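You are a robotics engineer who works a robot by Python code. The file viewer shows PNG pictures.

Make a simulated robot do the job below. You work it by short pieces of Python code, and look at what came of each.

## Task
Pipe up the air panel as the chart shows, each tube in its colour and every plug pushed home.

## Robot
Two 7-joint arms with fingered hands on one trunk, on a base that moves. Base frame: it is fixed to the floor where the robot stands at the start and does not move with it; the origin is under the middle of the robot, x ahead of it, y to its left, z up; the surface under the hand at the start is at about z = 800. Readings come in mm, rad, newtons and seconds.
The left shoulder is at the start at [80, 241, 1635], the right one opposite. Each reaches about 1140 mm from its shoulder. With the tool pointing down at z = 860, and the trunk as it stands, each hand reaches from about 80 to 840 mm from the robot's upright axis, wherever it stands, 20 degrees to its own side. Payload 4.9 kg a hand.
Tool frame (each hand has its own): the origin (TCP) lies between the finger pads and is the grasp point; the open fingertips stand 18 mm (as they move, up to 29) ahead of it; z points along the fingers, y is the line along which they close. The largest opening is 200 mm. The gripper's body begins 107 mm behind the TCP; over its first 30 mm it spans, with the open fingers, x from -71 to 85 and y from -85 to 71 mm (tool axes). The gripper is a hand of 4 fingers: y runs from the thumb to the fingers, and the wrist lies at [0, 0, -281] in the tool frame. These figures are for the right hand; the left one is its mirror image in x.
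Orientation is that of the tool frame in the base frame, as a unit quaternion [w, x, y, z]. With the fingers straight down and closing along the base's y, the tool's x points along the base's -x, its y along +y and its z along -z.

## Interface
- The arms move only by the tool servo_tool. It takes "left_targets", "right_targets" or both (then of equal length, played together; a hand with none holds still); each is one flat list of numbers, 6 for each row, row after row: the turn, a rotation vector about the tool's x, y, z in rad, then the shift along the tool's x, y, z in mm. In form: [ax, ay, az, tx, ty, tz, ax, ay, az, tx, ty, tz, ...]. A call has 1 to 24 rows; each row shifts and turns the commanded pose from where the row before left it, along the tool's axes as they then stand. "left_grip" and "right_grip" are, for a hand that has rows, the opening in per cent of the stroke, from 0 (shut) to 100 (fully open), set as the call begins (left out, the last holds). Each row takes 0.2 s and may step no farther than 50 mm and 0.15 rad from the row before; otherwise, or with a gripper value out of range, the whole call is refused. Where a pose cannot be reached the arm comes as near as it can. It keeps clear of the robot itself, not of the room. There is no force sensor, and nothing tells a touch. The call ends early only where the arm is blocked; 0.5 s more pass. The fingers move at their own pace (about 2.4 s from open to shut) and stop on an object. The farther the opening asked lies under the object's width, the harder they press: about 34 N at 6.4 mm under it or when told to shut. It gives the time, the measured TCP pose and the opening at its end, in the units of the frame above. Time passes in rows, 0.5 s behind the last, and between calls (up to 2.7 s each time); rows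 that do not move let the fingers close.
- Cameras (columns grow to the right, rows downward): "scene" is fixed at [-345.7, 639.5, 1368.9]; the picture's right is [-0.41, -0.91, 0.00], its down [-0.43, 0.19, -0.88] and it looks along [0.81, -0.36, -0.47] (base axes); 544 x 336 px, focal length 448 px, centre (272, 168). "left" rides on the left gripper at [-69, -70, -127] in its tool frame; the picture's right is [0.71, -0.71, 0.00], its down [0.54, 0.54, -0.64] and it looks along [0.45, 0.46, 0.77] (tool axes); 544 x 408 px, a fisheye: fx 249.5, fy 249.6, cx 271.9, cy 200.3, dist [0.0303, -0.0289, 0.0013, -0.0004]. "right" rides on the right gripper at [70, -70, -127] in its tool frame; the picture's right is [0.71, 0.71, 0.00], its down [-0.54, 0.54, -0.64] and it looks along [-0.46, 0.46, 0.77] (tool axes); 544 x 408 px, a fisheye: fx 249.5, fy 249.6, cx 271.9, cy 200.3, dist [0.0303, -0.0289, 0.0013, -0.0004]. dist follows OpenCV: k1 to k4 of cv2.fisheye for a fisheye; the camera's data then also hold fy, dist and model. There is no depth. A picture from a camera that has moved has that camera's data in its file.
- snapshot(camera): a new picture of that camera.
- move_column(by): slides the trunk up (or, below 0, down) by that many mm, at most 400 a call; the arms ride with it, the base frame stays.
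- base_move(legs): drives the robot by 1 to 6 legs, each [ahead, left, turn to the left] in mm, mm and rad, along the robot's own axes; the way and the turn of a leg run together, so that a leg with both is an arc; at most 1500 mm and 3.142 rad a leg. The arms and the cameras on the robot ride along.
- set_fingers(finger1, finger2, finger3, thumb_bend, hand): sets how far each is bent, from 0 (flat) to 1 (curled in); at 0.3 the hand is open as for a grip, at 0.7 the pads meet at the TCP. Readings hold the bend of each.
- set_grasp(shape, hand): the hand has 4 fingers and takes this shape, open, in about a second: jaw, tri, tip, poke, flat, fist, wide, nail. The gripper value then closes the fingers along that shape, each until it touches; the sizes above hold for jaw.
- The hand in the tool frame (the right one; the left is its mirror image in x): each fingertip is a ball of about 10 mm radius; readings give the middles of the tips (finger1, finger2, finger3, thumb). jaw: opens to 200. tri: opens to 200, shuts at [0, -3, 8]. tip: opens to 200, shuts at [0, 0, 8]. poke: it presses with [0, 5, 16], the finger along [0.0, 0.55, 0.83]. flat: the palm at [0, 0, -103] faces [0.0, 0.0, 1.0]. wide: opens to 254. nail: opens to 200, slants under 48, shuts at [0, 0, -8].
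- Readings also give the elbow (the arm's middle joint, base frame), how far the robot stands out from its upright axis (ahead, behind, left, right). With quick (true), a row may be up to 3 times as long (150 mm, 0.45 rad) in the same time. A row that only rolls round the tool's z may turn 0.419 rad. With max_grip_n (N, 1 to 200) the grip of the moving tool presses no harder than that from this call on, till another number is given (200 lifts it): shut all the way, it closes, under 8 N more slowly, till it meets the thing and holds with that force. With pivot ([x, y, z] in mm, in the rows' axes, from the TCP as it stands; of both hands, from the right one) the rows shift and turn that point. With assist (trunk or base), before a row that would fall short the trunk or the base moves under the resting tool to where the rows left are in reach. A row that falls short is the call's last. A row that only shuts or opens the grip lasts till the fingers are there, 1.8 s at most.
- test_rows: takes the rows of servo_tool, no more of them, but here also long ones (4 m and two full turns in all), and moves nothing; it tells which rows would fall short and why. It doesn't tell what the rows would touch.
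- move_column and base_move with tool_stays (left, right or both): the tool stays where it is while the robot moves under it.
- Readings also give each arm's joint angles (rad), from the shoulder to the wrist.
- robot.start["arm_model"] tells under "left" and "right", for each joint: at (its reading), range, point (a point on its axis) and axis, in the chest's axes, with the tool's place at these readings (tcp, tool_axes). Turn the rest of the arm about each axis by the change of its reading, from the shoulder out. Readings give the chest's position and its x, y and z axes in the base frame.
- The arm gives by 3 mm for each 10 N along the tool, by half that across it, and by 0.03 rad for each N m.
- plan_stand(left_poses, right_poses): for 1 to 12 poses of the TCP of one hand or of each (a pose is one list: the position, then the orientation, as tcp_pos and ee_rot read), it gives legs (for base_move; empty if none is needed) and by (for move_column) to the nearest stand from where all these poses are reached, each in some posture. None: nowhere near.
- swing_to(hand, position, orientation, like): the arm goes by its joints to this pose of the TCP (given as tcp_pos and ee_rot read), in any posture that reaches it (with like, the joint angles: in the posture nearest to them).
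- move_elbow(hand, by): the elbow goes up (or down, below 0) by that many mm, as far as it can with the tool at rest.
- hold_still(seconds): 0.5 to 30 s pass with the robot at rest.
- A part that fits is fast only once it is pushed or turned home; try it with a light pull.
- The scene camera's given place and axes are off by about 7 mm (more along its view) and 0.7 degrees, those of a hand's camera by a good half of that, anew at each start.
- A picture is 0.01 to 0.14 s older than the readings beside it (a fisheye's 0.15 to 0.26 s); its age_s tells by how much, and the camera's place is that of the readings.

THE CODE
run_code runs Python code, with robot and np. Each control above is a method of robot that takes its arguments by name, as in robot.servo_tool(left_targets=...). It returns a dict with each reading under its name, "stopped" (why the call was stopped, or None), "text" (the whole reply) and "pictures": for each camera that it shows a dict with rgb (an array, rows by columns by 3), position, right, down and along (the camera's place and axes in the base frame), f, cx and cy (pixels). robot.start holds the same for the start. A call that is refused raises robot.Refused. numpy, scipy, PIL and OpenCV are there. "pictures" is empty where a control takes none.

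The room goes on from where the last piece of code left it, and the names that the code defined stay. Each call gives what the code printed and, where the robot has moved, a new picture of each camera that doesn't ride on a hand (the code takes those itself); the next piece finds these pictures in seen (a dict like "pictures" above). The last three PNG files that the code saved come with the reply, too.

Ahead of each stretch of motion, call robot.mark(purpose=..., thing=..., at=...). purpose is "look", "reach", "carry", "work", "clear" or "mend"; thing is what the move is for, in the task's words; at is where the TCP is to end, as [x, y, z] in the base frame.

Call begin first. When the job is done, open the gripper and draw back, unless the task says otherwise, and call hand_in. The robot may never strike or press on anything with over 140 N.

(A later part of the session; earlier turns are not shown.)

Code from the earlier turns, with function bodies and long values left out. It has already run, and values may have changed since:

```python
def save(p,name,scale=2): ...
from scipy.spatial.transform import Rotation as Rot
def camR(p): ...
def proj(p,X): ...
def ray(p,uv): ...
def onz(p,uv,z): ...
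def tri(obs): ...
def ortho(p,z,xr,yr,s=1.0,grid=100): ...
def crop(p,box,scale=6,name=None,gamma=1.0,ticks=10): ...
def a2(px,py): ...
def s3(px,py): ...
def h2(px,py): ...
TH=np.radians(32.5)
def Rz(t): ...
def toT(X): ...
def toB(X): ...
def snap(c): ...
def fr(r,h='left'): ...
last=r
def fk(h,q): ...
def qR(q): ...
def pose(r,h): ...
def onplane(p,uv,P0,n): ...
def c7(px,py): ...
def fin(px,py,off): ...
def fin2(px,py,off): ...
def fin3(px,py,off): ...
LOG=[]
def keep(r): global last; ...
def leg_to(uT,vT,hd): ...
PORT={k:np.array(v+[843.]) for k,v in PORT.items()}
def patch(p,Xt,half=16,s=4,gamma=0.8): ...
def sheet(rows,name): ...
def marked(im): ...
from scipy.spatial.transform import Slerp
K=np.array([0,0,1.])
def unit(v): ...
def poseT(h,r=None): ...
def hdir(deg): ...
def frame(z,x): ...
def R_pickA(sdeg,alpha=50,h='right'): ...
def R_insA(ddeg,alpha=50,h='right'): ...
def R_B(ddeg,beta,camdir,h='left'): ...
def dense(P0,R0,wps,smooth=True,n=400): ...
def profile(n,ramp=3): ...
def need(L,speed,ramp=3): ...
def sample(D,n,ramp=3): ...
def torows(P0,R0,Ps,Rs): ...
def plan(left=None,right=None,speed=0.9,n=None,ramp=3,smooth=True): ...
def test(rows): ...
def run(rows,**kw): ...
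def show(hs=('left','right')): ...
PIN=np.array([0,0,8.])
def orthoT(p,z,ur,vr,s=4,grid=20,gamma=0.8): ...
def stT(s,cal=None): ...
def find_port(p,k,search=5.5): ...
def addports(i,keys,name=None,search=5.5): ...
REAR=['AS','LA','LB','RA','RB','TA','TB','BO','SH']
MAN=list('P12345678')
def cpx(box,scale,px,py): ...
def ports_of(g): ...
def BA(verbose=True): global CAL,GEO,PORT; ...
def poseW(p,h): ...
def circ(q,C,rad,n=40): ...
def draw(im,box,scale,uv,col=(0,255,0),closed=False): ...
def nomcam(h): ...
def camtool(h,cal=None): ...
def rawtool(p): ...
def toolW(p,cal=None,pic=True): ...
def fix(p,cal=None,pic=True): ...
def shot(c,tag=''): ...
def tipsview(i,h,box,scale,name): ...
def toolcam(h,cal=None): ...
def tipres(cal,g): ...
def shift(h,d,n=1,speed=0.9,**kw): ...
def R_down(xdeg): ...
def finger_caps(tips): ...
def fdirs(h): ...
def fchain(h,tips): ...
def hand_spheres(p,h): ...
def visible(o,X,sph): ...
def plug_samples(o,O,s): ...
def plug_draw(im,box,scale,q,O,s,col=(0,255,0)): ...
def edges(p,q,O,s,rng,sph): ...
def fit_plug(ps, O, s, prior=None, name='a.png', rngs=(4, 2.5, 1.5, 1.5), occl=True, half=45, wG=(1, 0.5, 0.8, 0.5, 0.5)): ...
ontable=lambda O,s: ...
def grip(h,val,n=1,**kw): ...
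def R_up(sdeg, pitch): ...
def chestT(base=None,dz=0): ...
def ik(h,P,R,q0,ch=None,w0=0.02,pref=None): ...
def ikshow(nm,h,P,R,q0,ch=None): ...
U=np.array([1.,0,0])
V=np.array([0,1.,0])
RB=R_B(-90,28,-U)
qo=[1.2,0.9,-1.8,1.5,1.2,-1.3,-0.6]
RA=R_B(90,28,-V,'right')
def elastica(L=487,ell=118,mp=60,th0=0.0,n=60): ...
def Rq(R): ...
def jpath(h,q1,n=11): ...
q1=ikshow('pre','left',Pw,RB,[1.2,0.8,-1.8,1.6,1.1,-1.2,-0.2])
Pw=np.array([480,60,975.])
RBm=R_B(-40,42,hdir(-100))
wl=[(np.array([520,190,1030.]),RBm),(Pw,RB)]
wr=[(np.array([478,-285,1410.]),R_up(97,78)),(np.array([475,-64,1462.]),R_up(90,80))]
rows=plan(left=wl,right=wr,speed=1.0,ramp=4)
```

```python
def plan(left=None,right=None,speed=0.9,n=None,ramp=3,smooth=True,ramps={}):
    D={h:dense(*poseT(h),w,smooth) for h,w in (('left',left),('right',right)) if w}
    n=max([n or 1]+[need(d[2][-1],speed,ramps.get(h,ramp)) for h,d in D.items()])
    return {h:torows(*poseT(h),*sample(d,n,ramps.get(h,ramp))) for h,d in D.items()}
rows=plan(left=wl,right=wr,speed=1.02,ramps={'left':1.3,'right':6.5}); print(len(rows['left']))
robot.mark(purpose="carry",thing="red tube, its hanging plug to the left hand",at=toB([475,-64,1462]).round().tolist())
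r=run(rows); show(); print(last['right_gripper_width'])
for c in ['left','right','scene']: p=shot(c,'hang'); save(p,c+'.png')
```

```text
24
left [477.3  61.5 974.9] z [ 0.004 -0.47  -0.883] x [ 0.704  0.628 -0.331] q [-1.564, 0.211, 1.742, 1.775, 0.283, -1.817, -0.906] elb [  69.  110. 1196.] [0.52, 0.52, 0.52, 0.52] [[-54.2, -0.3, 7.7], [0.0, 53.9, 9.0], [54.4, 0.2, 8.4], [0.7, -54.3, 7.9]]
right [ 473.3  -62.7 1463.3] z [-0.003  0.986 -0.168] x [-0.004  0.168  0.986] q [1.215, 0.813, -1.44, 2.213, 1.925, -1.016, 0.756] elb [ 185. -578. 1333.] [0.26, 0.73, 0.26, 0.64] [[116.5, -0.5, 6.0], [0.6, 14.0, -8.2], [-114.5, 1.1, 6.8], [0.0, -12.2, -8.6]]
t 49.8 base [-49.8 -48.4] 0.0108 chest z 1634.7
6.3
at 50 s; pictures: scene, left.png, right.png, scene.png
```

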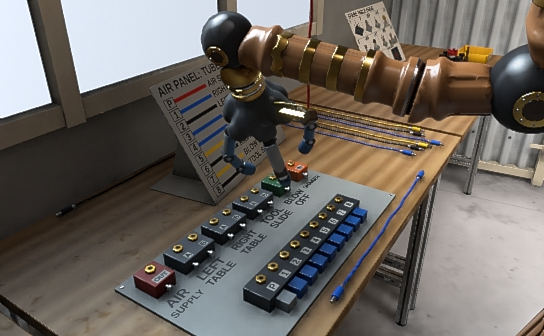

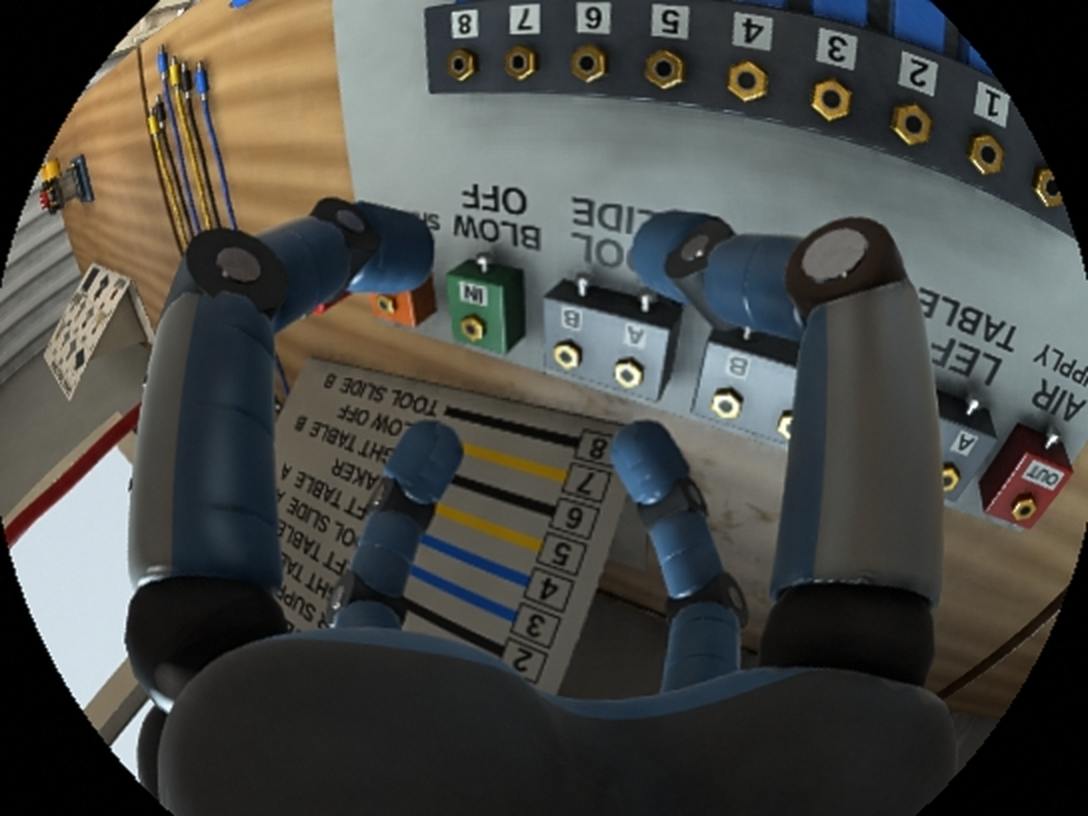

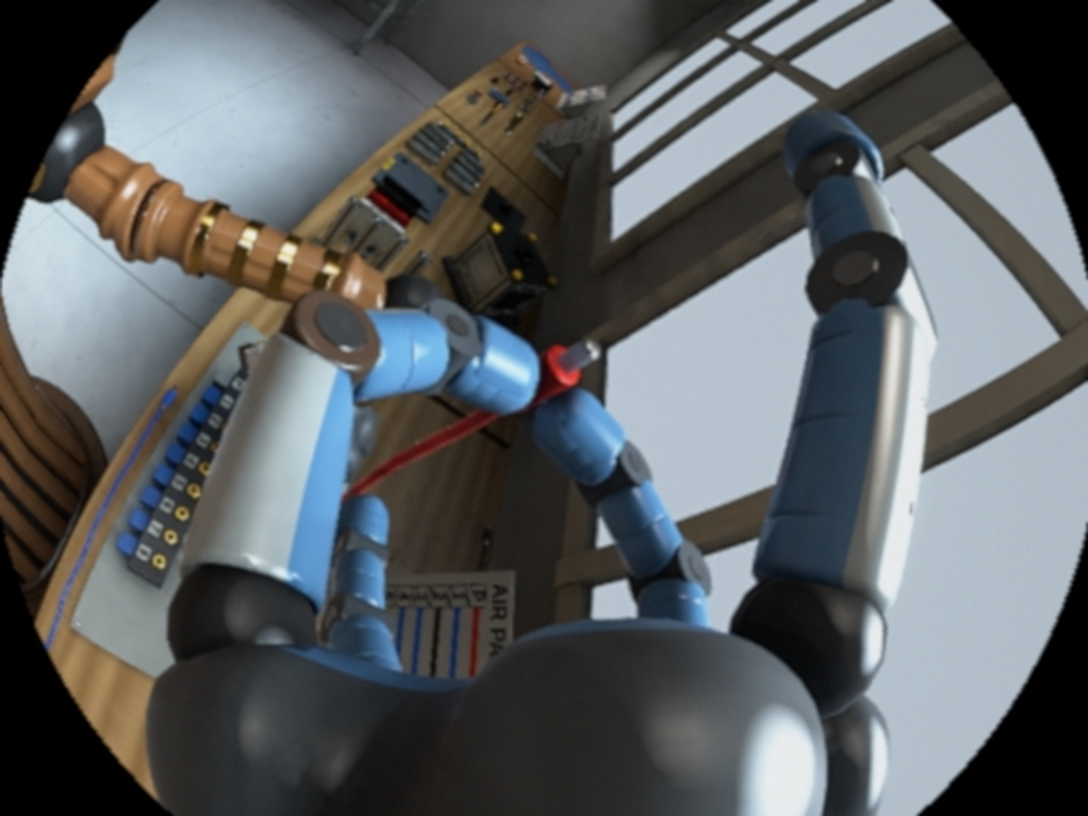

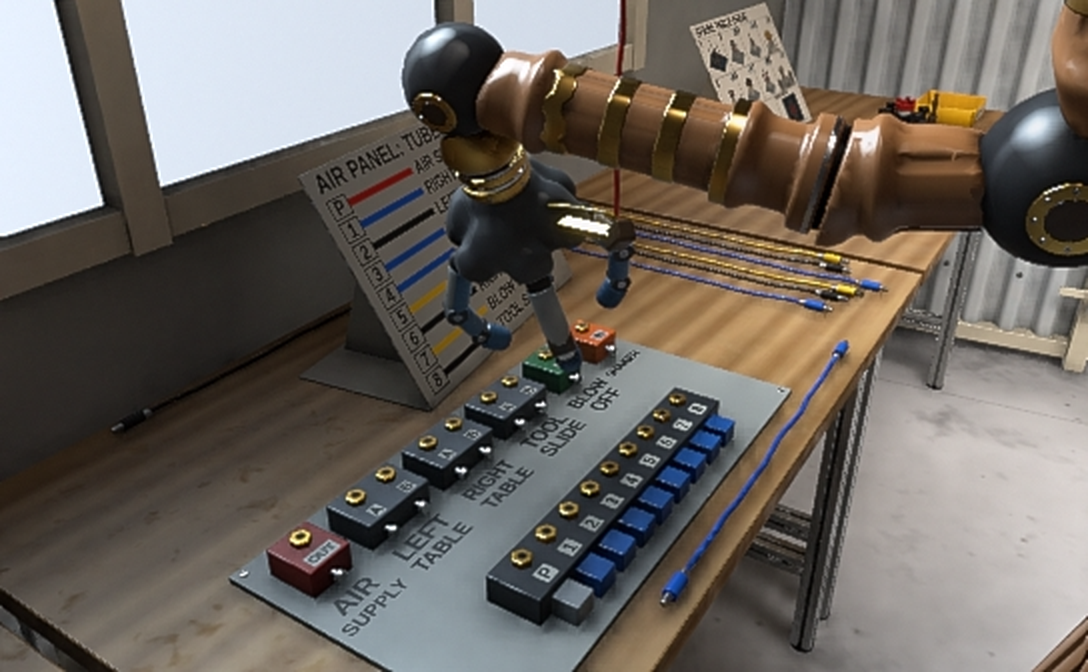

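```python
P,R=poseT('left'); q1=ikshow('same','left',P,R,[0.9,0.4,-1.5,1.7,0.7,-1.4,-0.2]); jpath('left',q1,7)
pL,pR,pS=LOG[-3:]
sheet([addports(pL['id'],MAN[1:]),addports(pL['id'],['AS','RB','TA','TB','BO','SH'])],'a.png')
crop(pL,(0,100,240,300),5,'b.png',0.7); crop(pS,(270,60,350,170),8,'c.png',0.7)
```

```text
same [ 1.36  0.46 -1.8   1.76  0.88 -1.41 -0.31] err 0.0 elb [ 102.  372. 1231.]
[473.  60. 977.] [ 0.   -0.47 -0.88] wrist [ 472.  192. 1225.] elb [  66.  108. 1197.]
[ 564.   -9. 1061.] [ 0.15 -0.56 -0.82] wrist [ 523.  148. 1290.] elb [ 119.  100. 1207.]
[ 636.  -38. 1145.] [ 0.26 -0.59 -0.76] wrist [ 563.  129. 1359.] elb [ 173.  123. 1218.]
[ 673.  -36. 1191.] [ 0.32 -0.58 -0.75] wrist [ 583.  128. 1401.] elb [ 210.  176. 1227.]
[ 667.  -11. 1172.] [ 0.3  -0.54 -0.79] wrist [ 582.  140. 1393.] elb [ 214.  247. 1232.]
[ 607.   29. 1088.] [ 0.2  -0.49 -0.85] wrist [ 551.  165. 1327.] elb [ 178.  320. 1233.]
[477.  62. 975.] [ 0.   -0.47 -0.88] wrist [ 476.  193. 1223.] elb [ 102.  372. 1231.]
at 50 s; pictures: a.png, b.png, c.png
```

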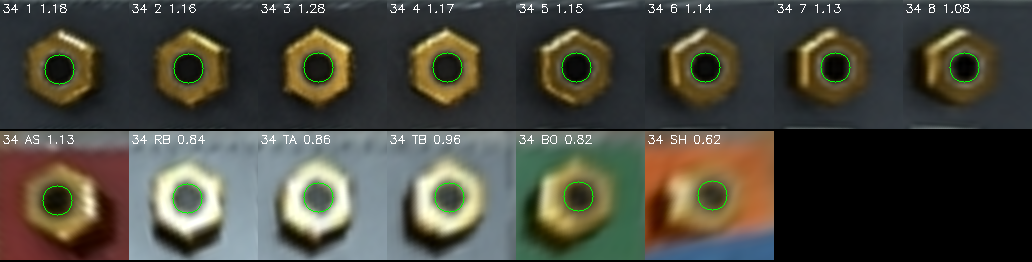

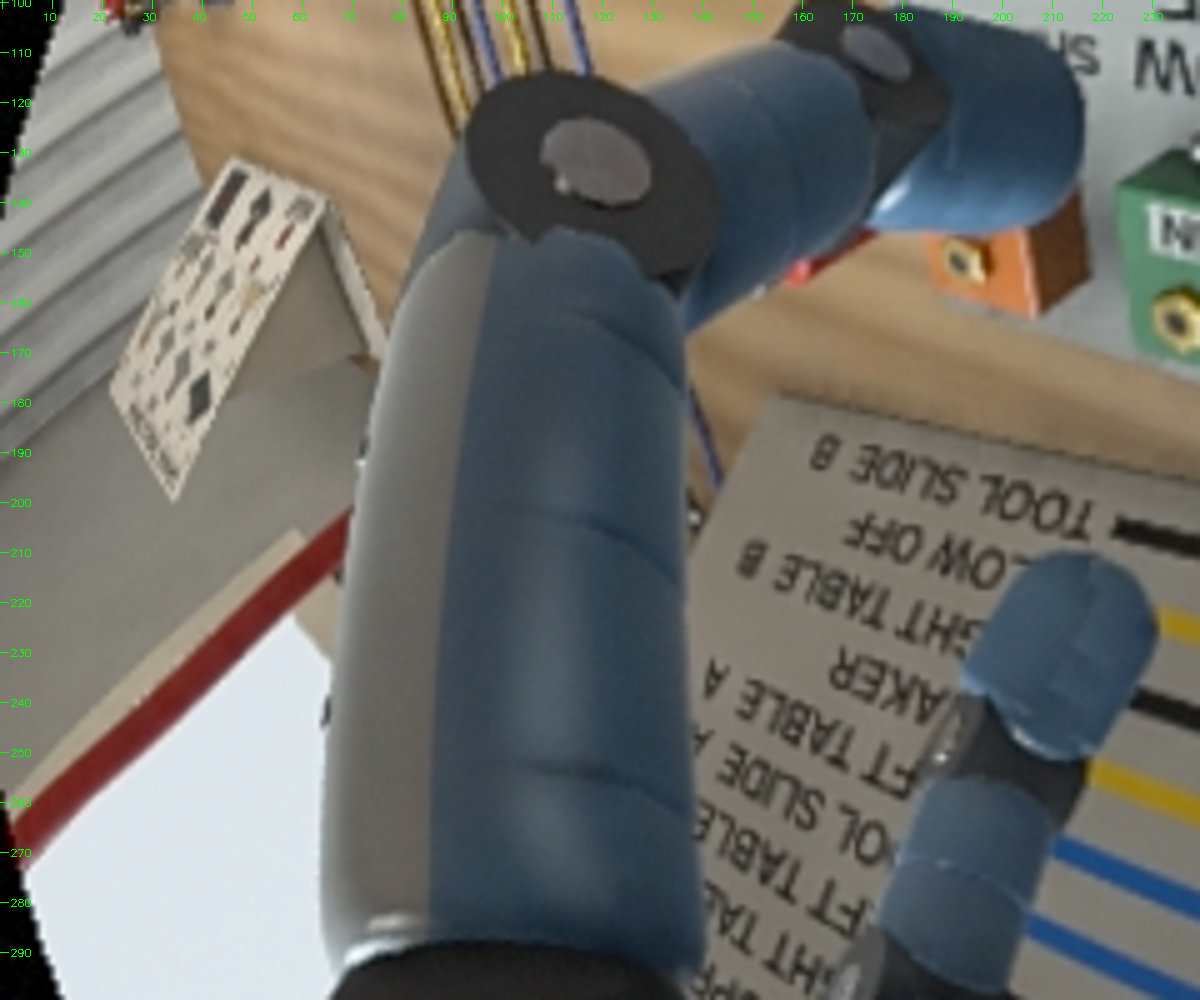

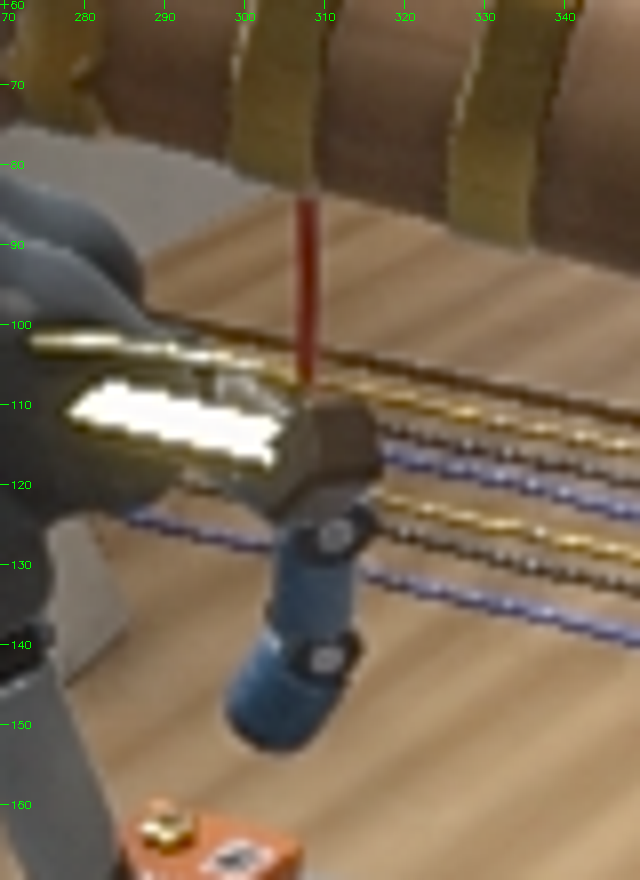

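```python
BA(); print({k:v.round(1) for k,v in PORT.items()})
qL,qS=fix(pL),fix(pS)
def vert_from(obs):
    # a plumb line through rays of two cameras
    A=[];b=[]
    for q,uv in obs:
        d=toT(ray(q,uv)); o=toT(q['position']); n=unit([-d[1],d[0]]); A.append(n); b.append(n@o[:2])
    return np.linalg.lstsq(np.array(A),np.array(b),rcond=None)[0]
xy=vert_from([(qL,cpx((0,100),5,345,530)),(qS,cpx((270,60),8,307,370))]); print(xy)
xy2=vert_from([(qL,cpx((0,100),5,10,840)),(qS,cpx((270,60),8,307,210))]); print(xy2)
for z in(990,975,962,950,937): print(z,(proj(qL,toB([xy[0],xy[1],z]))-[0,100]+.5)*5)
```

```text
left [ 3.5  0.   3.7 -1.1 -0.8  1.8] sd [0.4 0.4 0.6 1.4 1.5 1.4]
right [ 4.2 -0.7 -4.4  1.9 -1.9 -1.2] sd [0.5 0.5 0.6 2.1 2.1 1.9]
scene [3.7 0.8 0.6 0.8 1.6 3.5] sd [1.7 1.8 1.5 1.9 1.7 1.6]
stands {0: array([ 1.5, -1.3, -2.5]), 1: array([0., 0., 0.])}
geo [ 3.87538e+02  2.45434e+02  5.00000e-03  3.79280e+01  1.76772e+02
  8.44578e+02  8.07450e+02 -8.51280e+01 -1.56990e+01  2.60580e+01
  8.90770e+01  1.30879e+02  1.93834e+02  2.35729e+02  3.09488e+02
  3.94172e+02] sd [0.44 0.44 0.   0.07 0.27 0.68 1.04]
rms {0: 0.12, 3: 0.09, 4: 0.1, 5: 0.18, 6: 0.08, 7: 0.07, 8: 0.14, 9: 0.46, 11: 0.62, 34: 0.13}
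{'P': array([387.5, 245.4, 844.6]), '1': array([387.7, 207.5, 844.6]), '2': array([387.9, 169.6, 844.6]), '3': array([388.1, 131.7, 844.6]), '4': array([388.3,  93.7, 844.6]), '5': array([388.5,  55.8, 844.6]), '6': array([388.6,  17.9, 844.6]), '7': array([388.8, -20.1, 844.6]), '8': array([389. , -58. , 844.6]), 'AS': array([563.9, 331.4, 844.6]), 'LA': array([564.2, 262. , 844.6]), 'LB': array([564.4, 220.2, 844.6]), 'RA': array([564.7, 157.2, 844.6]), 'RB': array([564.9, 115.4, 844.6]), 'TA': array([565.3,  52.5, 844.6]), 'TB': array([565.5,  10.6, 844.6]), 'BO': array([565.8, -63.2, 844.6]), 'SH': array([ 566.2, -147.9,  844.6])}
[ 519.34193902 -142.85218209]
[456.82940529 -24.73436028]
990 [535.82042011 386.26568886]
975 [584.3268943 352.5976105]
962 [625.47525471 324.83156653]
950 [662.61651717 300.36413647]
937 [701.85261922 275.10291526]
at 50 s; pictures: none, as the robot has not moved
```

```python
def onu(q,uv,u): return toT(onplane(q,uv,toB([u,0,0]),toB(U)))
def onv(q,uv,v): return toT(onplane(q,uv,toB([0,v,0]),toB(V)))
for u in(465,473,481):
    print(u,[onu(qL,cpx((0,100),5,*px),u).round() for px in[(10,840),(345,530),(790,275),(865,232)]],[onu(qS,cpx((270,60),8,*px),u).round() for px in[(307,210),(307,370)]],onu(qS,h2(623,10),u).round())
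```

```text
465 [array([ 465.,  -41., 1128.]), array([ 465.,  -39., 1061.]), array([465., -24., 988.]), array([465., -23., 973.])] [array([ 465.,  -40., 1091.]), array([ 465.,  -43., 1048.])] [ 465.  -40. 1245.]
473 [array([ 473.,  -56., 1132.]), array([ 473.,  -54., 1059.]), array([473., -38., 979.]), array([473., -36., 963.])] [array([ 473.,  -54., 1086.]), array([ 473.,  -58., 1042.])] [ 473.  -55. 1243.]
481 [array([ 481.,  -71., 1136.]), array([ 481.,  -69., 1057.]), array([481., -52., 970.]), array([481., -50., 953.])] [array([ 481.,  -69., 1081.]), array([ 481.,  -72., 1036.])] [ 481.  -70. 1240.]
at 50 s; pictures: none, as the robot has not moved
```

```python
g=np.array([477,-52,966.]); pre=g-RB[:,2]*48-RB@PIN
robot.mark(purpose="reach",thing="red tube's hanging plug",at=toB(g-RB@PIN).round().tolist())
r=run(plan(left=[(pre,RB)],speed=0.5)); show()
for c in ['left','scene']: p=shot(c,'pre hang'); save(p,c+'.png')
```

```text
left [ 479.4  -27.1 1014.9] z [-0.001 -0.467 -0.884] x [ 0.704  0.627 -0.332] q [-1.595, 0.29, 1.63, 1.838, 0.206, -1.833, -0.773] elb [  66.   69. 1205.] [0.52, 0.52, 0.52, 0.52] [[-54.2, -0.3, 7.7], [0.0, 53.9, 9.0], [54.4, 0.2, 8.4], [0.7, -54.3, 7.9]]
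right [ 473.7  -62.9 1463.2] z [-0.003  0.986 -0.168] x [-0.004  0.168  0.986] q [1.213, 0.813, -1.44, 2.213, 1.923, -1.016, 0.757] elb [ 185. -578. 1333.] [0.26, 0.73, 0.26, 0.64] [[116.5, -0.5, 6.0], [0.6, 14.0, -8.2], [-114.5, 1.1, 6.8], [0.0, -12.2, -8.6]]
t 52.0 base [-49.8 -48.4] 0.0108 chest z 1634.7
at 52 s; pictures: scene, left.png, scene.png
```

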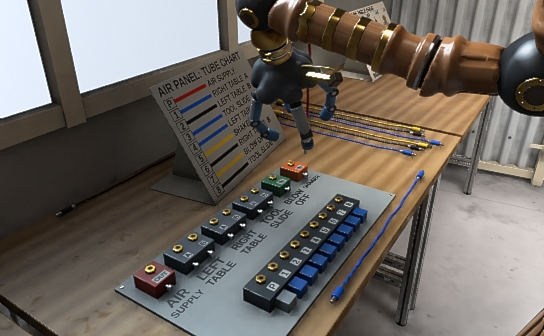

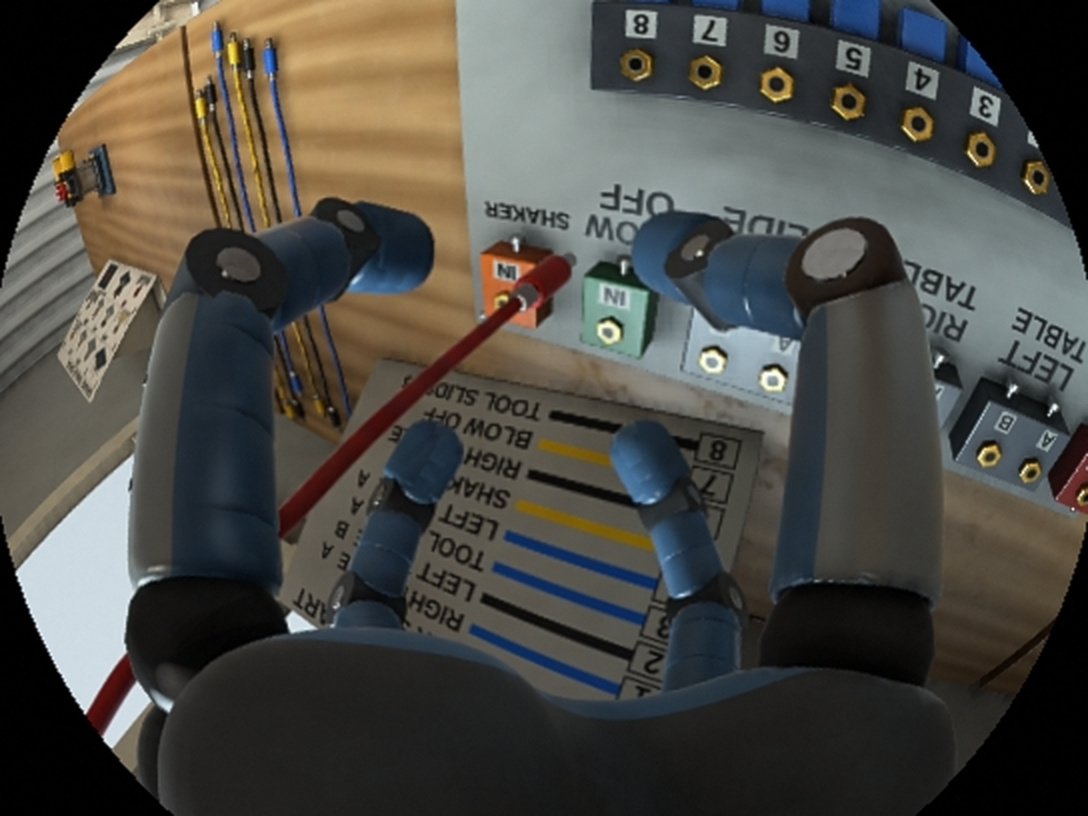

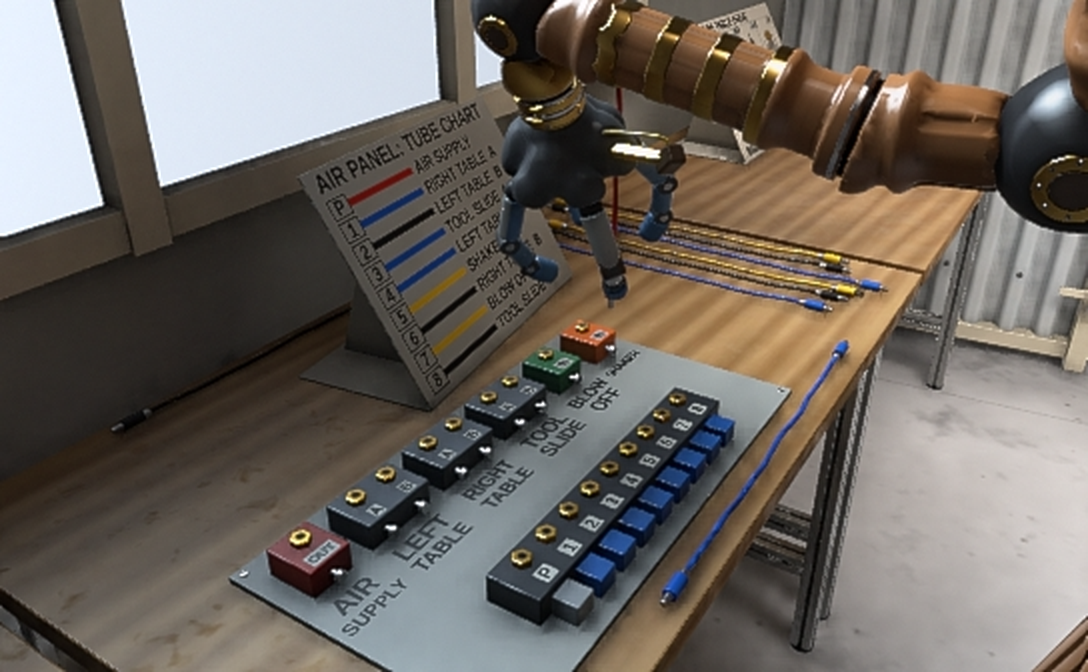

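```python
pL,pS=LOG[-2:]
crop(pL,(235,105,315,185),10,'b.png',0.7); crop(pS,(285,120,325,165),14,'c.png',0.7)
qL,qS=fix(pL),fix(pS)
X,e=tri([(qL,h2(571,259)),(qS,h2(611,305))]); print(toT(X),e)
O,s=fit_plug([pL,pS],toT(X)+13*K,-K,lambda O,s:(s+K)/0.12,half=30)
```

```text
[472.44404735 -51.3301543  937.72949581] [array([0., 0.]), array([0., 0.])]
plug O [473.61 -53.15 947.33] s [-0.022 -0.001 -1.   ] sd [0.46 0.45 0.83] [1.1 0.7] n [33, 14] cost 7.0
at 52 s; pictures: b.png, c.png, a.png
```

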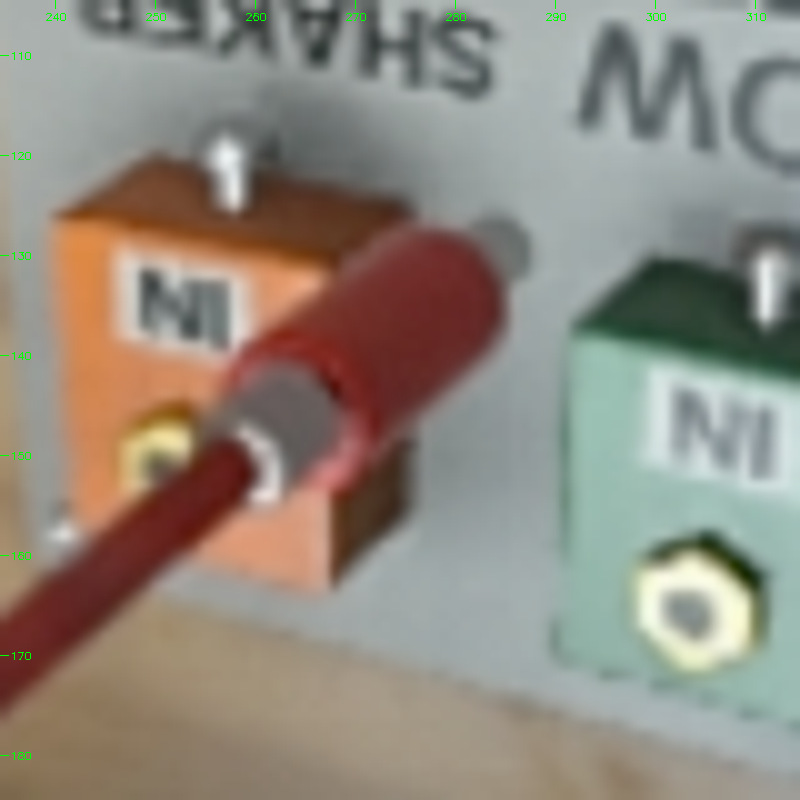

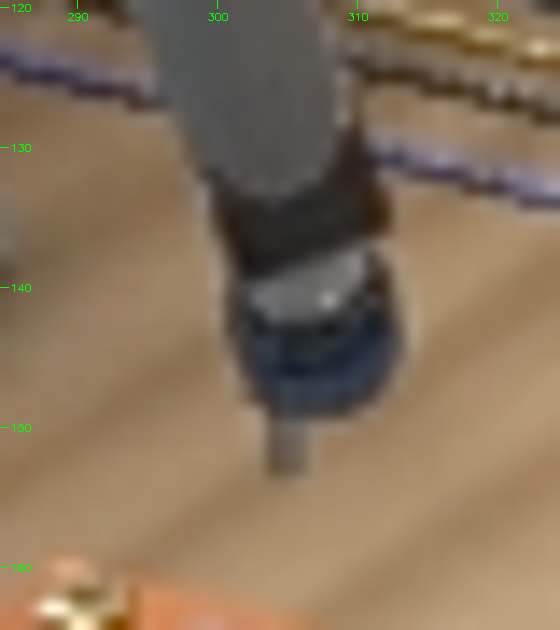

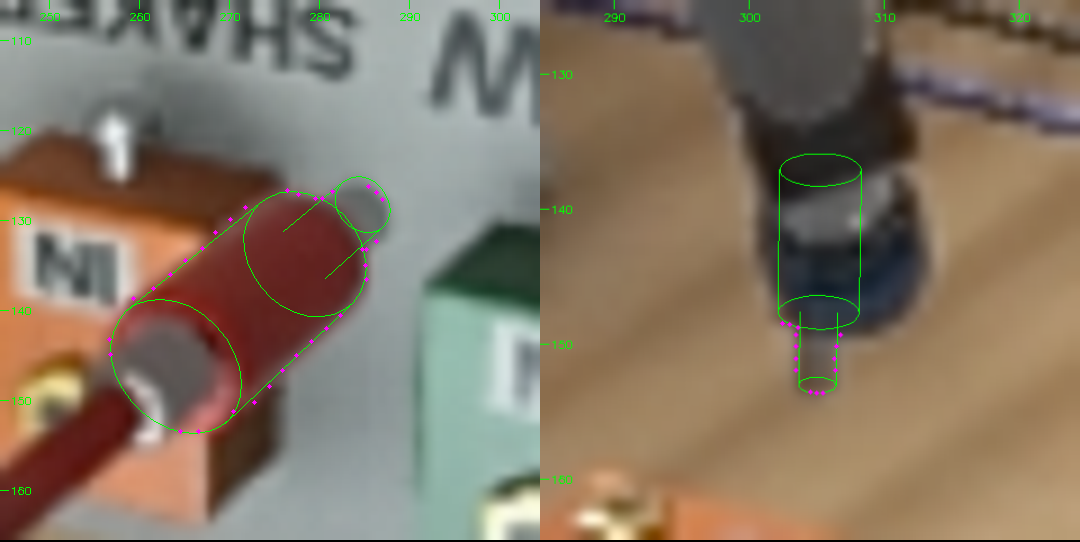

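```python
def goto(h,P,R,p=None,**kw):
    # rows from the best estimate of the present pose (picture p) to P,R
    P0,R0=poseT(h)
    if p is not None:
        Pw,Rw=toolW(p); P0,R0=toT(Pw),Rz(-TH)@Rw
    speed=kw.pop('speed',0.6); ramp=kw.pop('ramp',2); n=kw.pop('n',1); via=kw.pop('via',[])
    D=dense(P0,R0,via+[(P,R)]); n=max(n,need(D[2][-1],speed,ramp))
    return run({h:torows(P0,R0,*sample(D,n,ramp))},**kw)
g=O+15*K
r=goto('left',g-RB@PIN,RB,pL,speed=0.35,left_grip=25,max_grip_n=30)
p=shot('left','around'); tipsview(p['id'],'left',(190,110,350,270),6,'a.png'); show(['left'])
r=grip('left',0); show(['left']); print(last['left_gripper_width'])
pL=shot('left','held'); tipsview(pL['id'],'left',(190,110,350,270),6,'b.png')
pS=shot('scene','held'); crop(pS,(255,80,355,180),9,'c.png',0.7)
```

```text
left [473.5 -49.2 970.6] z [-0.003 -0.472 -0.881] x [ 0.712  0.618 -0.333] q [-1.662, 0.293, 1.681, 1.738, 0.206, -1.717, -0.794] elb [  58.   69. 1207.] [0.68, 0.68, 0.68, 0.61] [[-20.9, -0.3, 1.8], [0.0, 20.7, 1.3], [20.8, 0.2, 1.7], [-0.1, -25.0, 2.1]]
t 53.5 base [-49.8 -48.4] 0.0108 chest z 1633.6
left [473.8 -48.8 970.8] z [-0.003 -0.47  -0.882] x [ 0.711  0.619 -0.332] q [-1.66, 0.293, 1.679, 1.738, 0.202, -1.719, -0.792] elb [  58.   71. 1205.] [0.69, 0.69, 0.69, 0.68] [[-12.9, -0.5, 7.2], [-0.1, 12.8, 7.6], [14.3, -0.6, 7.6], [-0.1, -13.6, 7.1]]
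t 55.6 base [-49.8 -48.4] 0.0108 chest z 1633.5
10.3
at 56 s; pictures: scene, a.png, b.png, c.png
```

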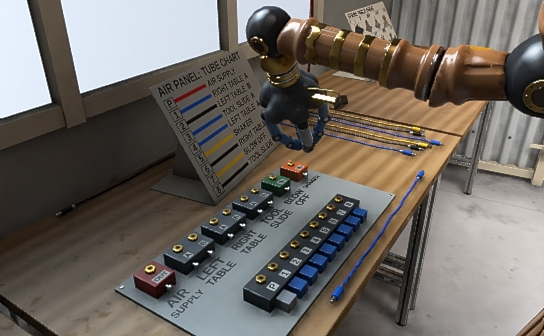

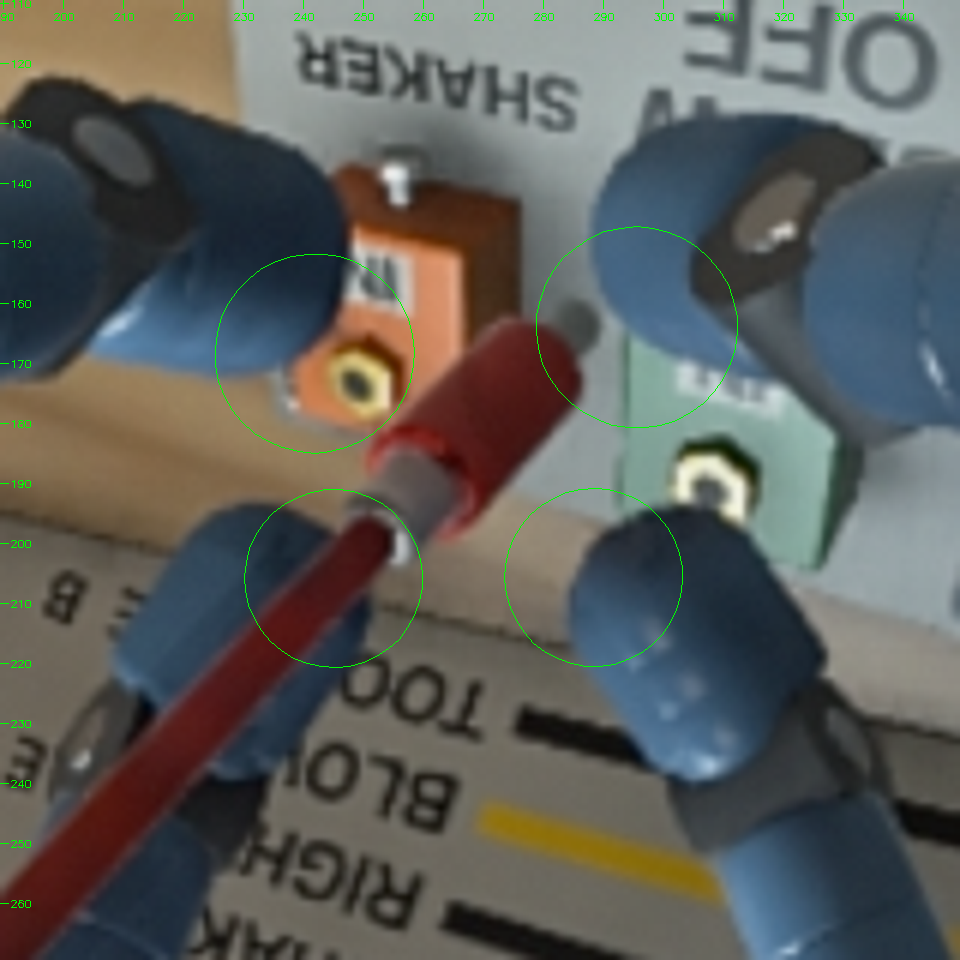

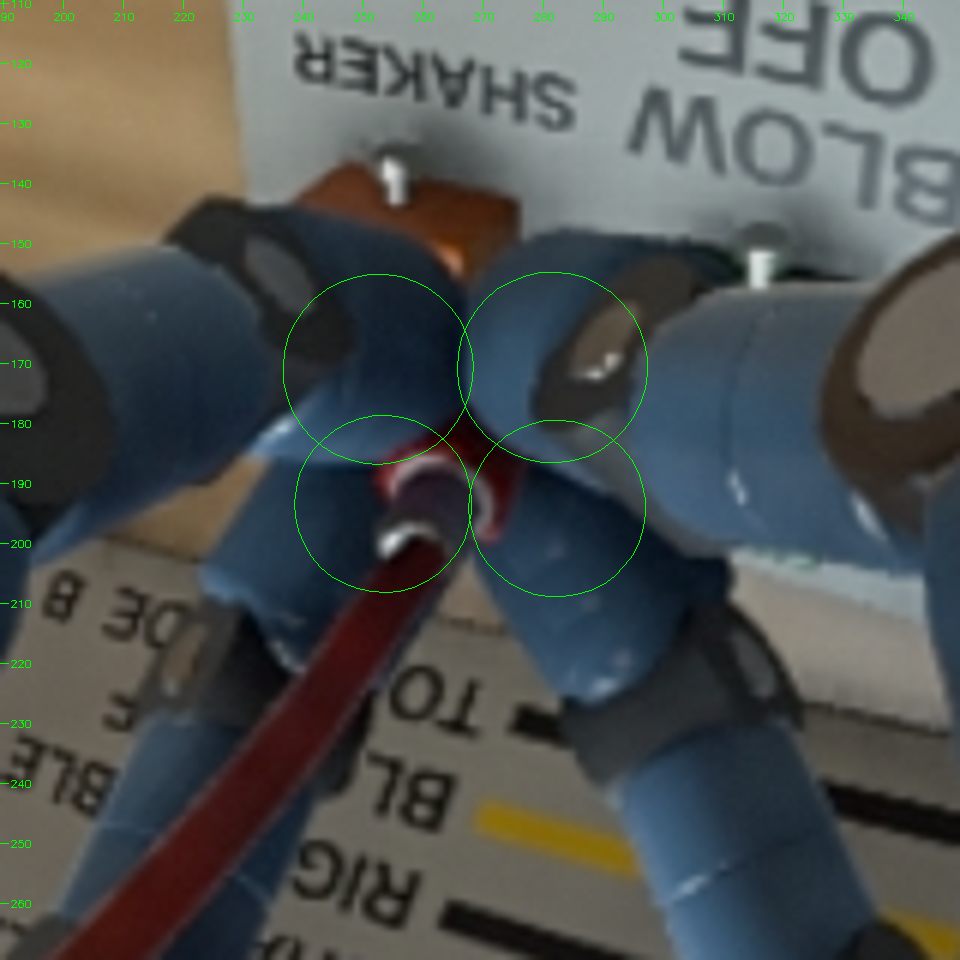

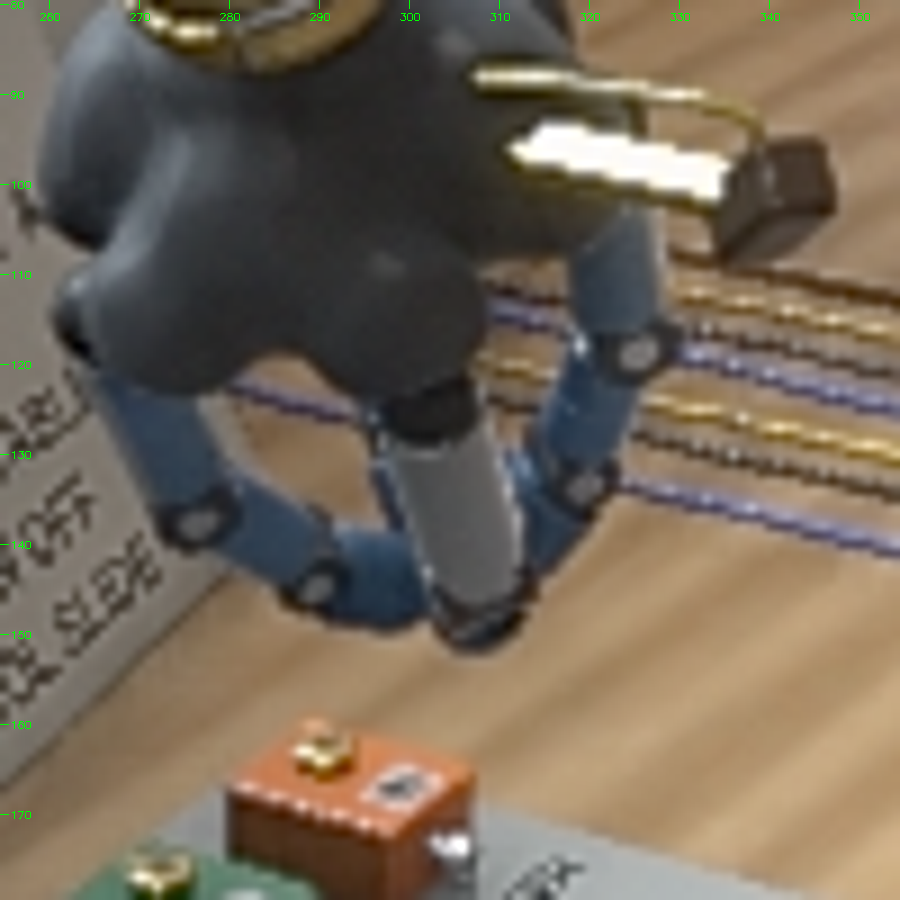

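```python
def slerpR(Ra,Rb,t): return Slerp([0,1],Rot.from_matrix([Ra,Rb]))(t).as_matrix()
RA=R_B(90,28,-V,'right'); R0=poseT('right')[1]
wl=[(np.array([475,0,1090.]),RB),(np.array([478,40,1230.]),RB),(np.array([480,60,1350.]),RB)]
wr=[(np.array([470,-250,1385.]),slerpR(R0,RA,0.33)),(np.array([472,-275,1180.]),slerpR(R0,RA,0.7)),(np.array([478,-160,1045.]),RA)]
rows=plan(left=wl,right=wr,speed=0.95,ramp=2); test(rows)
def trace(rows,h):
    P,R=poseT(h); out=[]
    for a in rows[h]: P=P+R@a[3:]; R=R@Rot.from_rotvec(a[:3]).as_matrix(); out.append((P,R))
    return out
tl,tr=trace(rows,'left'),trace(rows,'right')
print([int(np.linalg.norm(a[0]-b[0])) for a,b in zip(tl,tr)])
p=shot('right','above'); save(p,'a.png')
```

```text
20 rows; every row is in reach
left fingertips at the last pose, as now bent (base frame): [[369.0, 293.0, 1347.0], [386.0, 302.0, 1346.0], [378.0, 317.0, 1337.0], [362.0, 306.0, 1339.0]]
right fingertips at the last pose, as now bent (base frame): [[459.0, 17.0, 1002.0], [480.0, 119.0, 1057.0], [519.0, 226.0, 1078.0], [504.0, 115.0, 1049.0]]
[484, 467, 448, 432, 417, 401, 383, 361, 339, 321, 310, 307, 312, 323, 332, 340, 347, 358, 370, 376]
at 56 s; pictures: scene, a.png
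```

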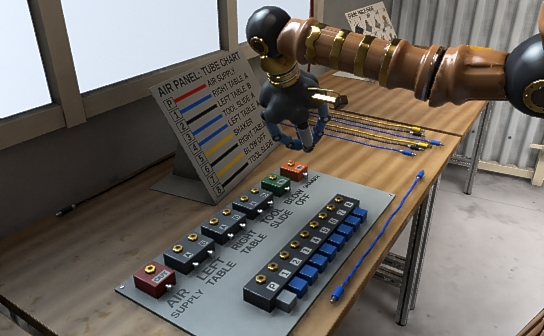

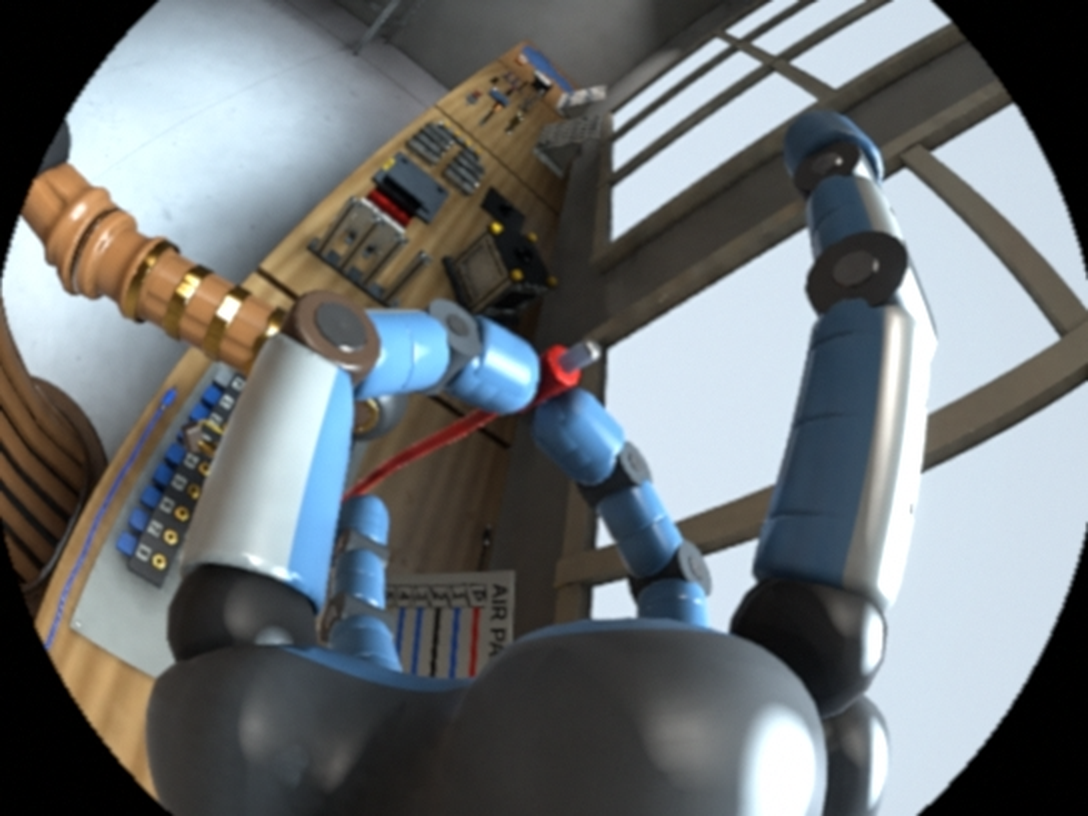

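```python
robot.mark(purpose="carry",thing="red tube, its second plug to where it can be gripped for plugging in",at=toB([478,-160,1045]).round().tolist())
r=run({h:v[:10] for h,v in rows.items()}); show(); print(last['right_gripper_width'],last['left_gripper_width'])
for c in ['left','right','scene']: p=shot(c,'swap mid'); save(p,c+'.png')
```

```text
left [ 474.2   19.6 1154.8] z [-0.003 -0.471 -0.882] x [ 0.707  0.623 -0.335] q [0.614, 0.141, -0.771, 2.098, 0.656, -2.019, -0.29] elb [ 119.  226. 1196.] [0.69, 0.69, 0.69, 0.68] [[-12.9, -0.5, 7.2], [-0.1, 12.8, 7.6], [14.3, -0.6, 7.6], [-0.1, -13.6, 7.1]]
right [ 470.4 -268.  1298.9] z [-0.301  0.768 -0.565] x [-0.881  0.003  0.474] q [1.272, 0.841, -1.347, 1.855, 1.881, -1.765, -0.665] elb [ 169. -599. 1344.] [0.26, 0.73, 0.26, 0.64] [[116.5, -0.5, 6.0], [0.6, 14.0, -8.2], [-114.5, 1.1, 6.8], [0.0, -12.2, -8.6]]
t 60.5 base [-49.8 -48.4] 0.0108 chest z 1634.7
6.3 10.4
at 60 s; pictures: scene, left.png, right.png, scene.png
```

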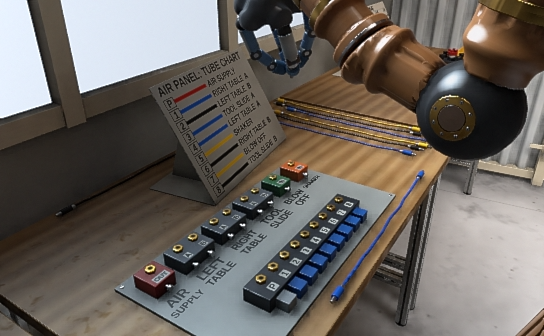

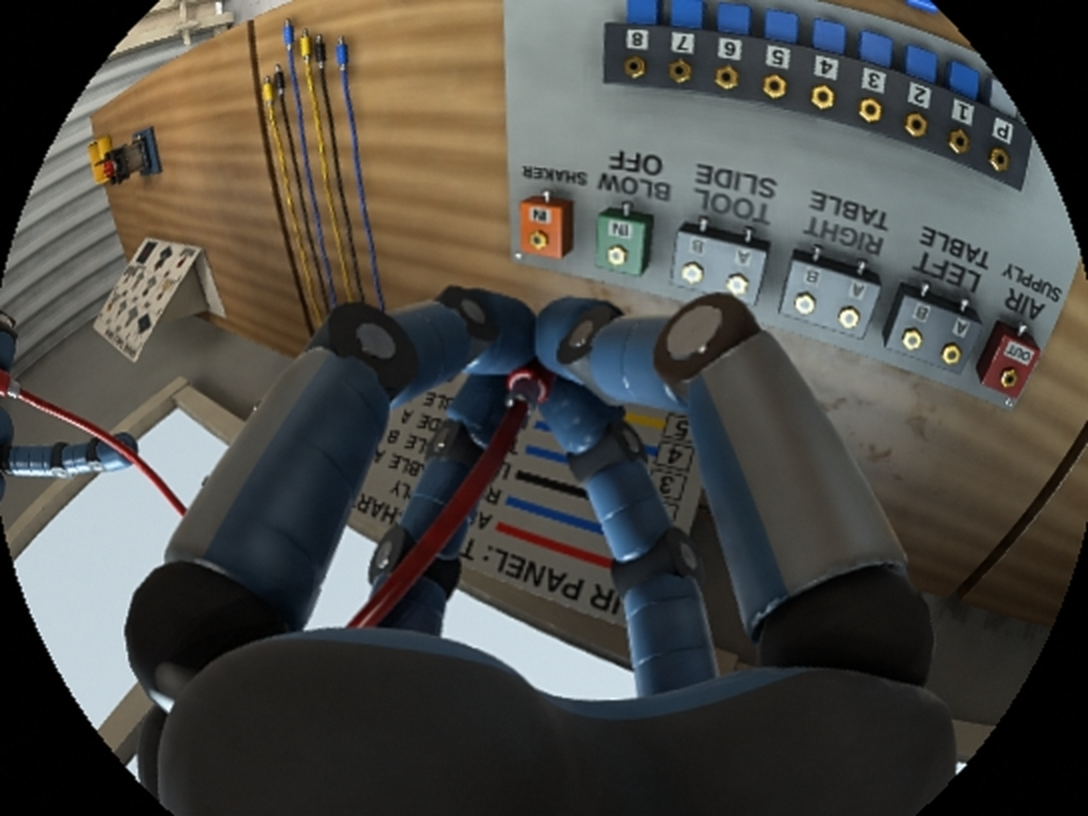

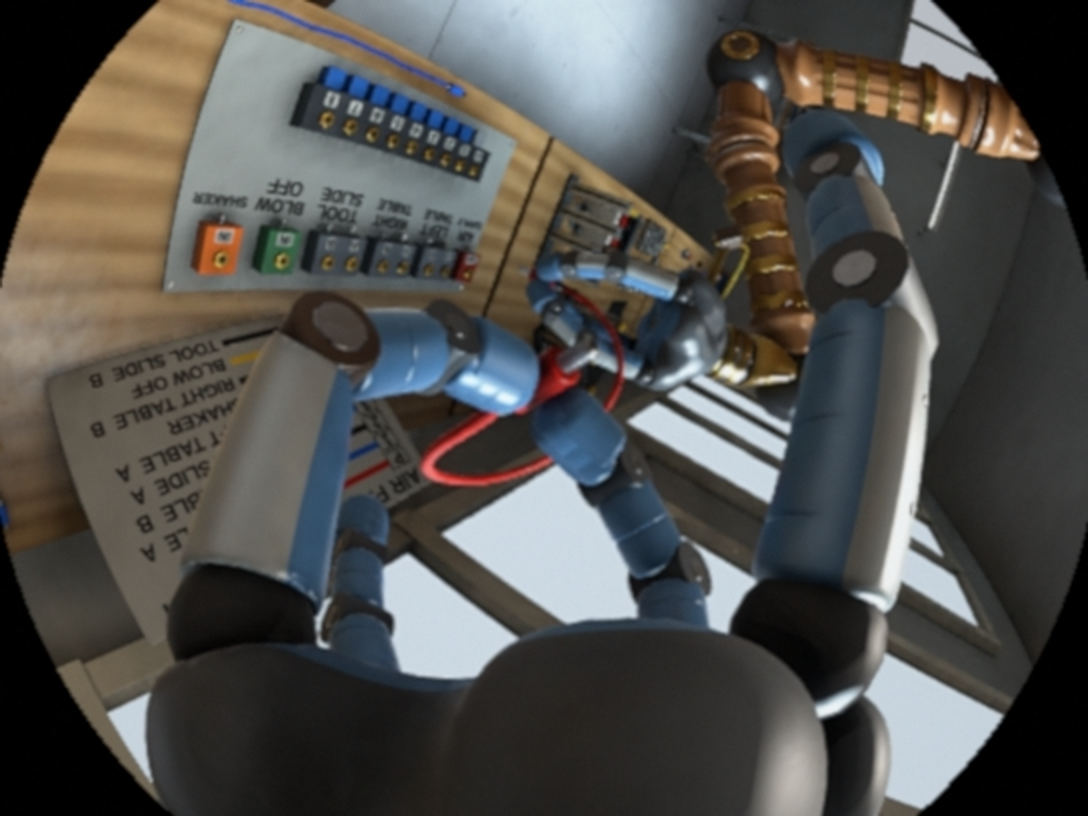

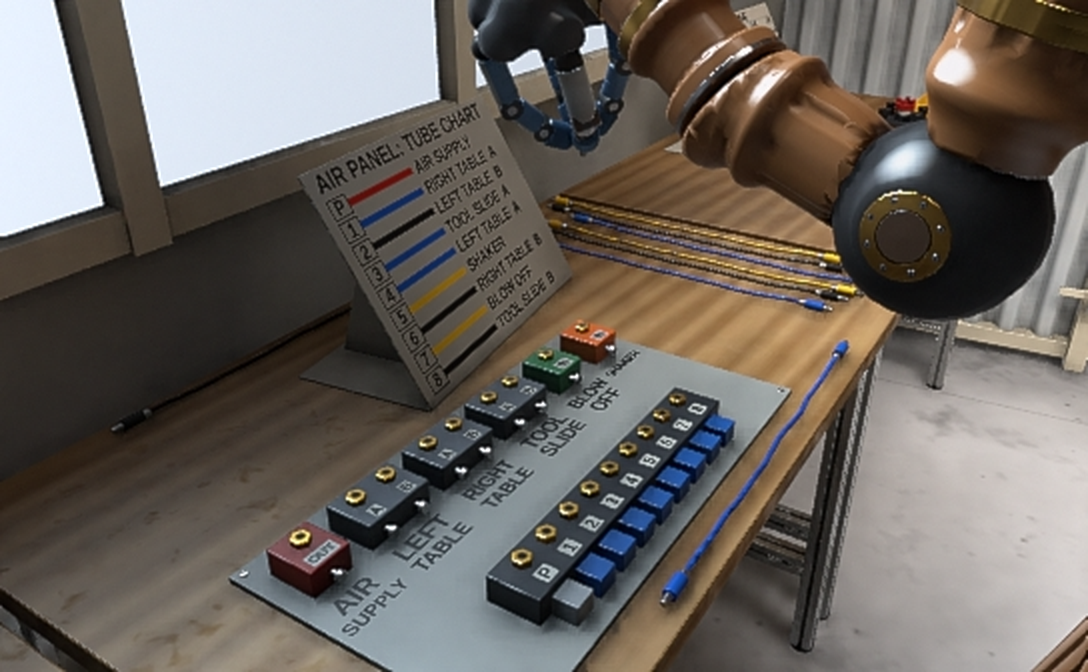

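```python
pL,pR,pS=LOG[-3:]; idm=(pL['id'],pR['id'],pS['id'])
sheet([addports(pL['id'],MAN),addports(pL['id'],REAR),addports(pR['id'],['SH','BO','TB','TA','RB','8','7','6','5'])],'a.png')
r=run({h:v[10:] for h,v in rows.items()}); show(); print(last['right_gripper_width'],last['left_gripper_width'])
for c in ['left','right','scene']: 
    p=shot(c,'swap end')
    if c!='scene': save(p,c+'.png')
```

```text
left [ 478.7   59.3 1349.5] z [-0.003 -0.471 -0.882] x [ 0.707  0.623 -0.335] q [0.923, 0.853, -1.185, 2.246, 1.384, -1.822, 0.342] elb [ 265.  451. 1353.] [0.69, 0.69, 0.69, 0.68] [[-12.9, -0.5, 7.2], [-0.1, 12.8, 7.6], [14.3, -0.6, 7.6], [-0.1, -13.6, 7.1]]
right [ 479.7 -162.2 1045.1] z [ 0.003  0.465 -0.885] x [-0.711 -0.621 -0.329] q [1.293, 0.714, -1.852, 1.929, 1.044, -1.342, -1.649] elb [ 146. -549. 1289.] [0.26, 0.74, 0.26, 0.64] [[116.5, -0.5, 6.0], [-0.1, 13.6, -7.8], [-114.5, 1.1, 6.8], [0.0, -12.2, -8.6]]
t 63.6 base [-49.8 -48.4] 0.0108 chest z 1635.4
6.4 10.4
at 64 s; pictures: scene, a.png, left.png, right.png
```

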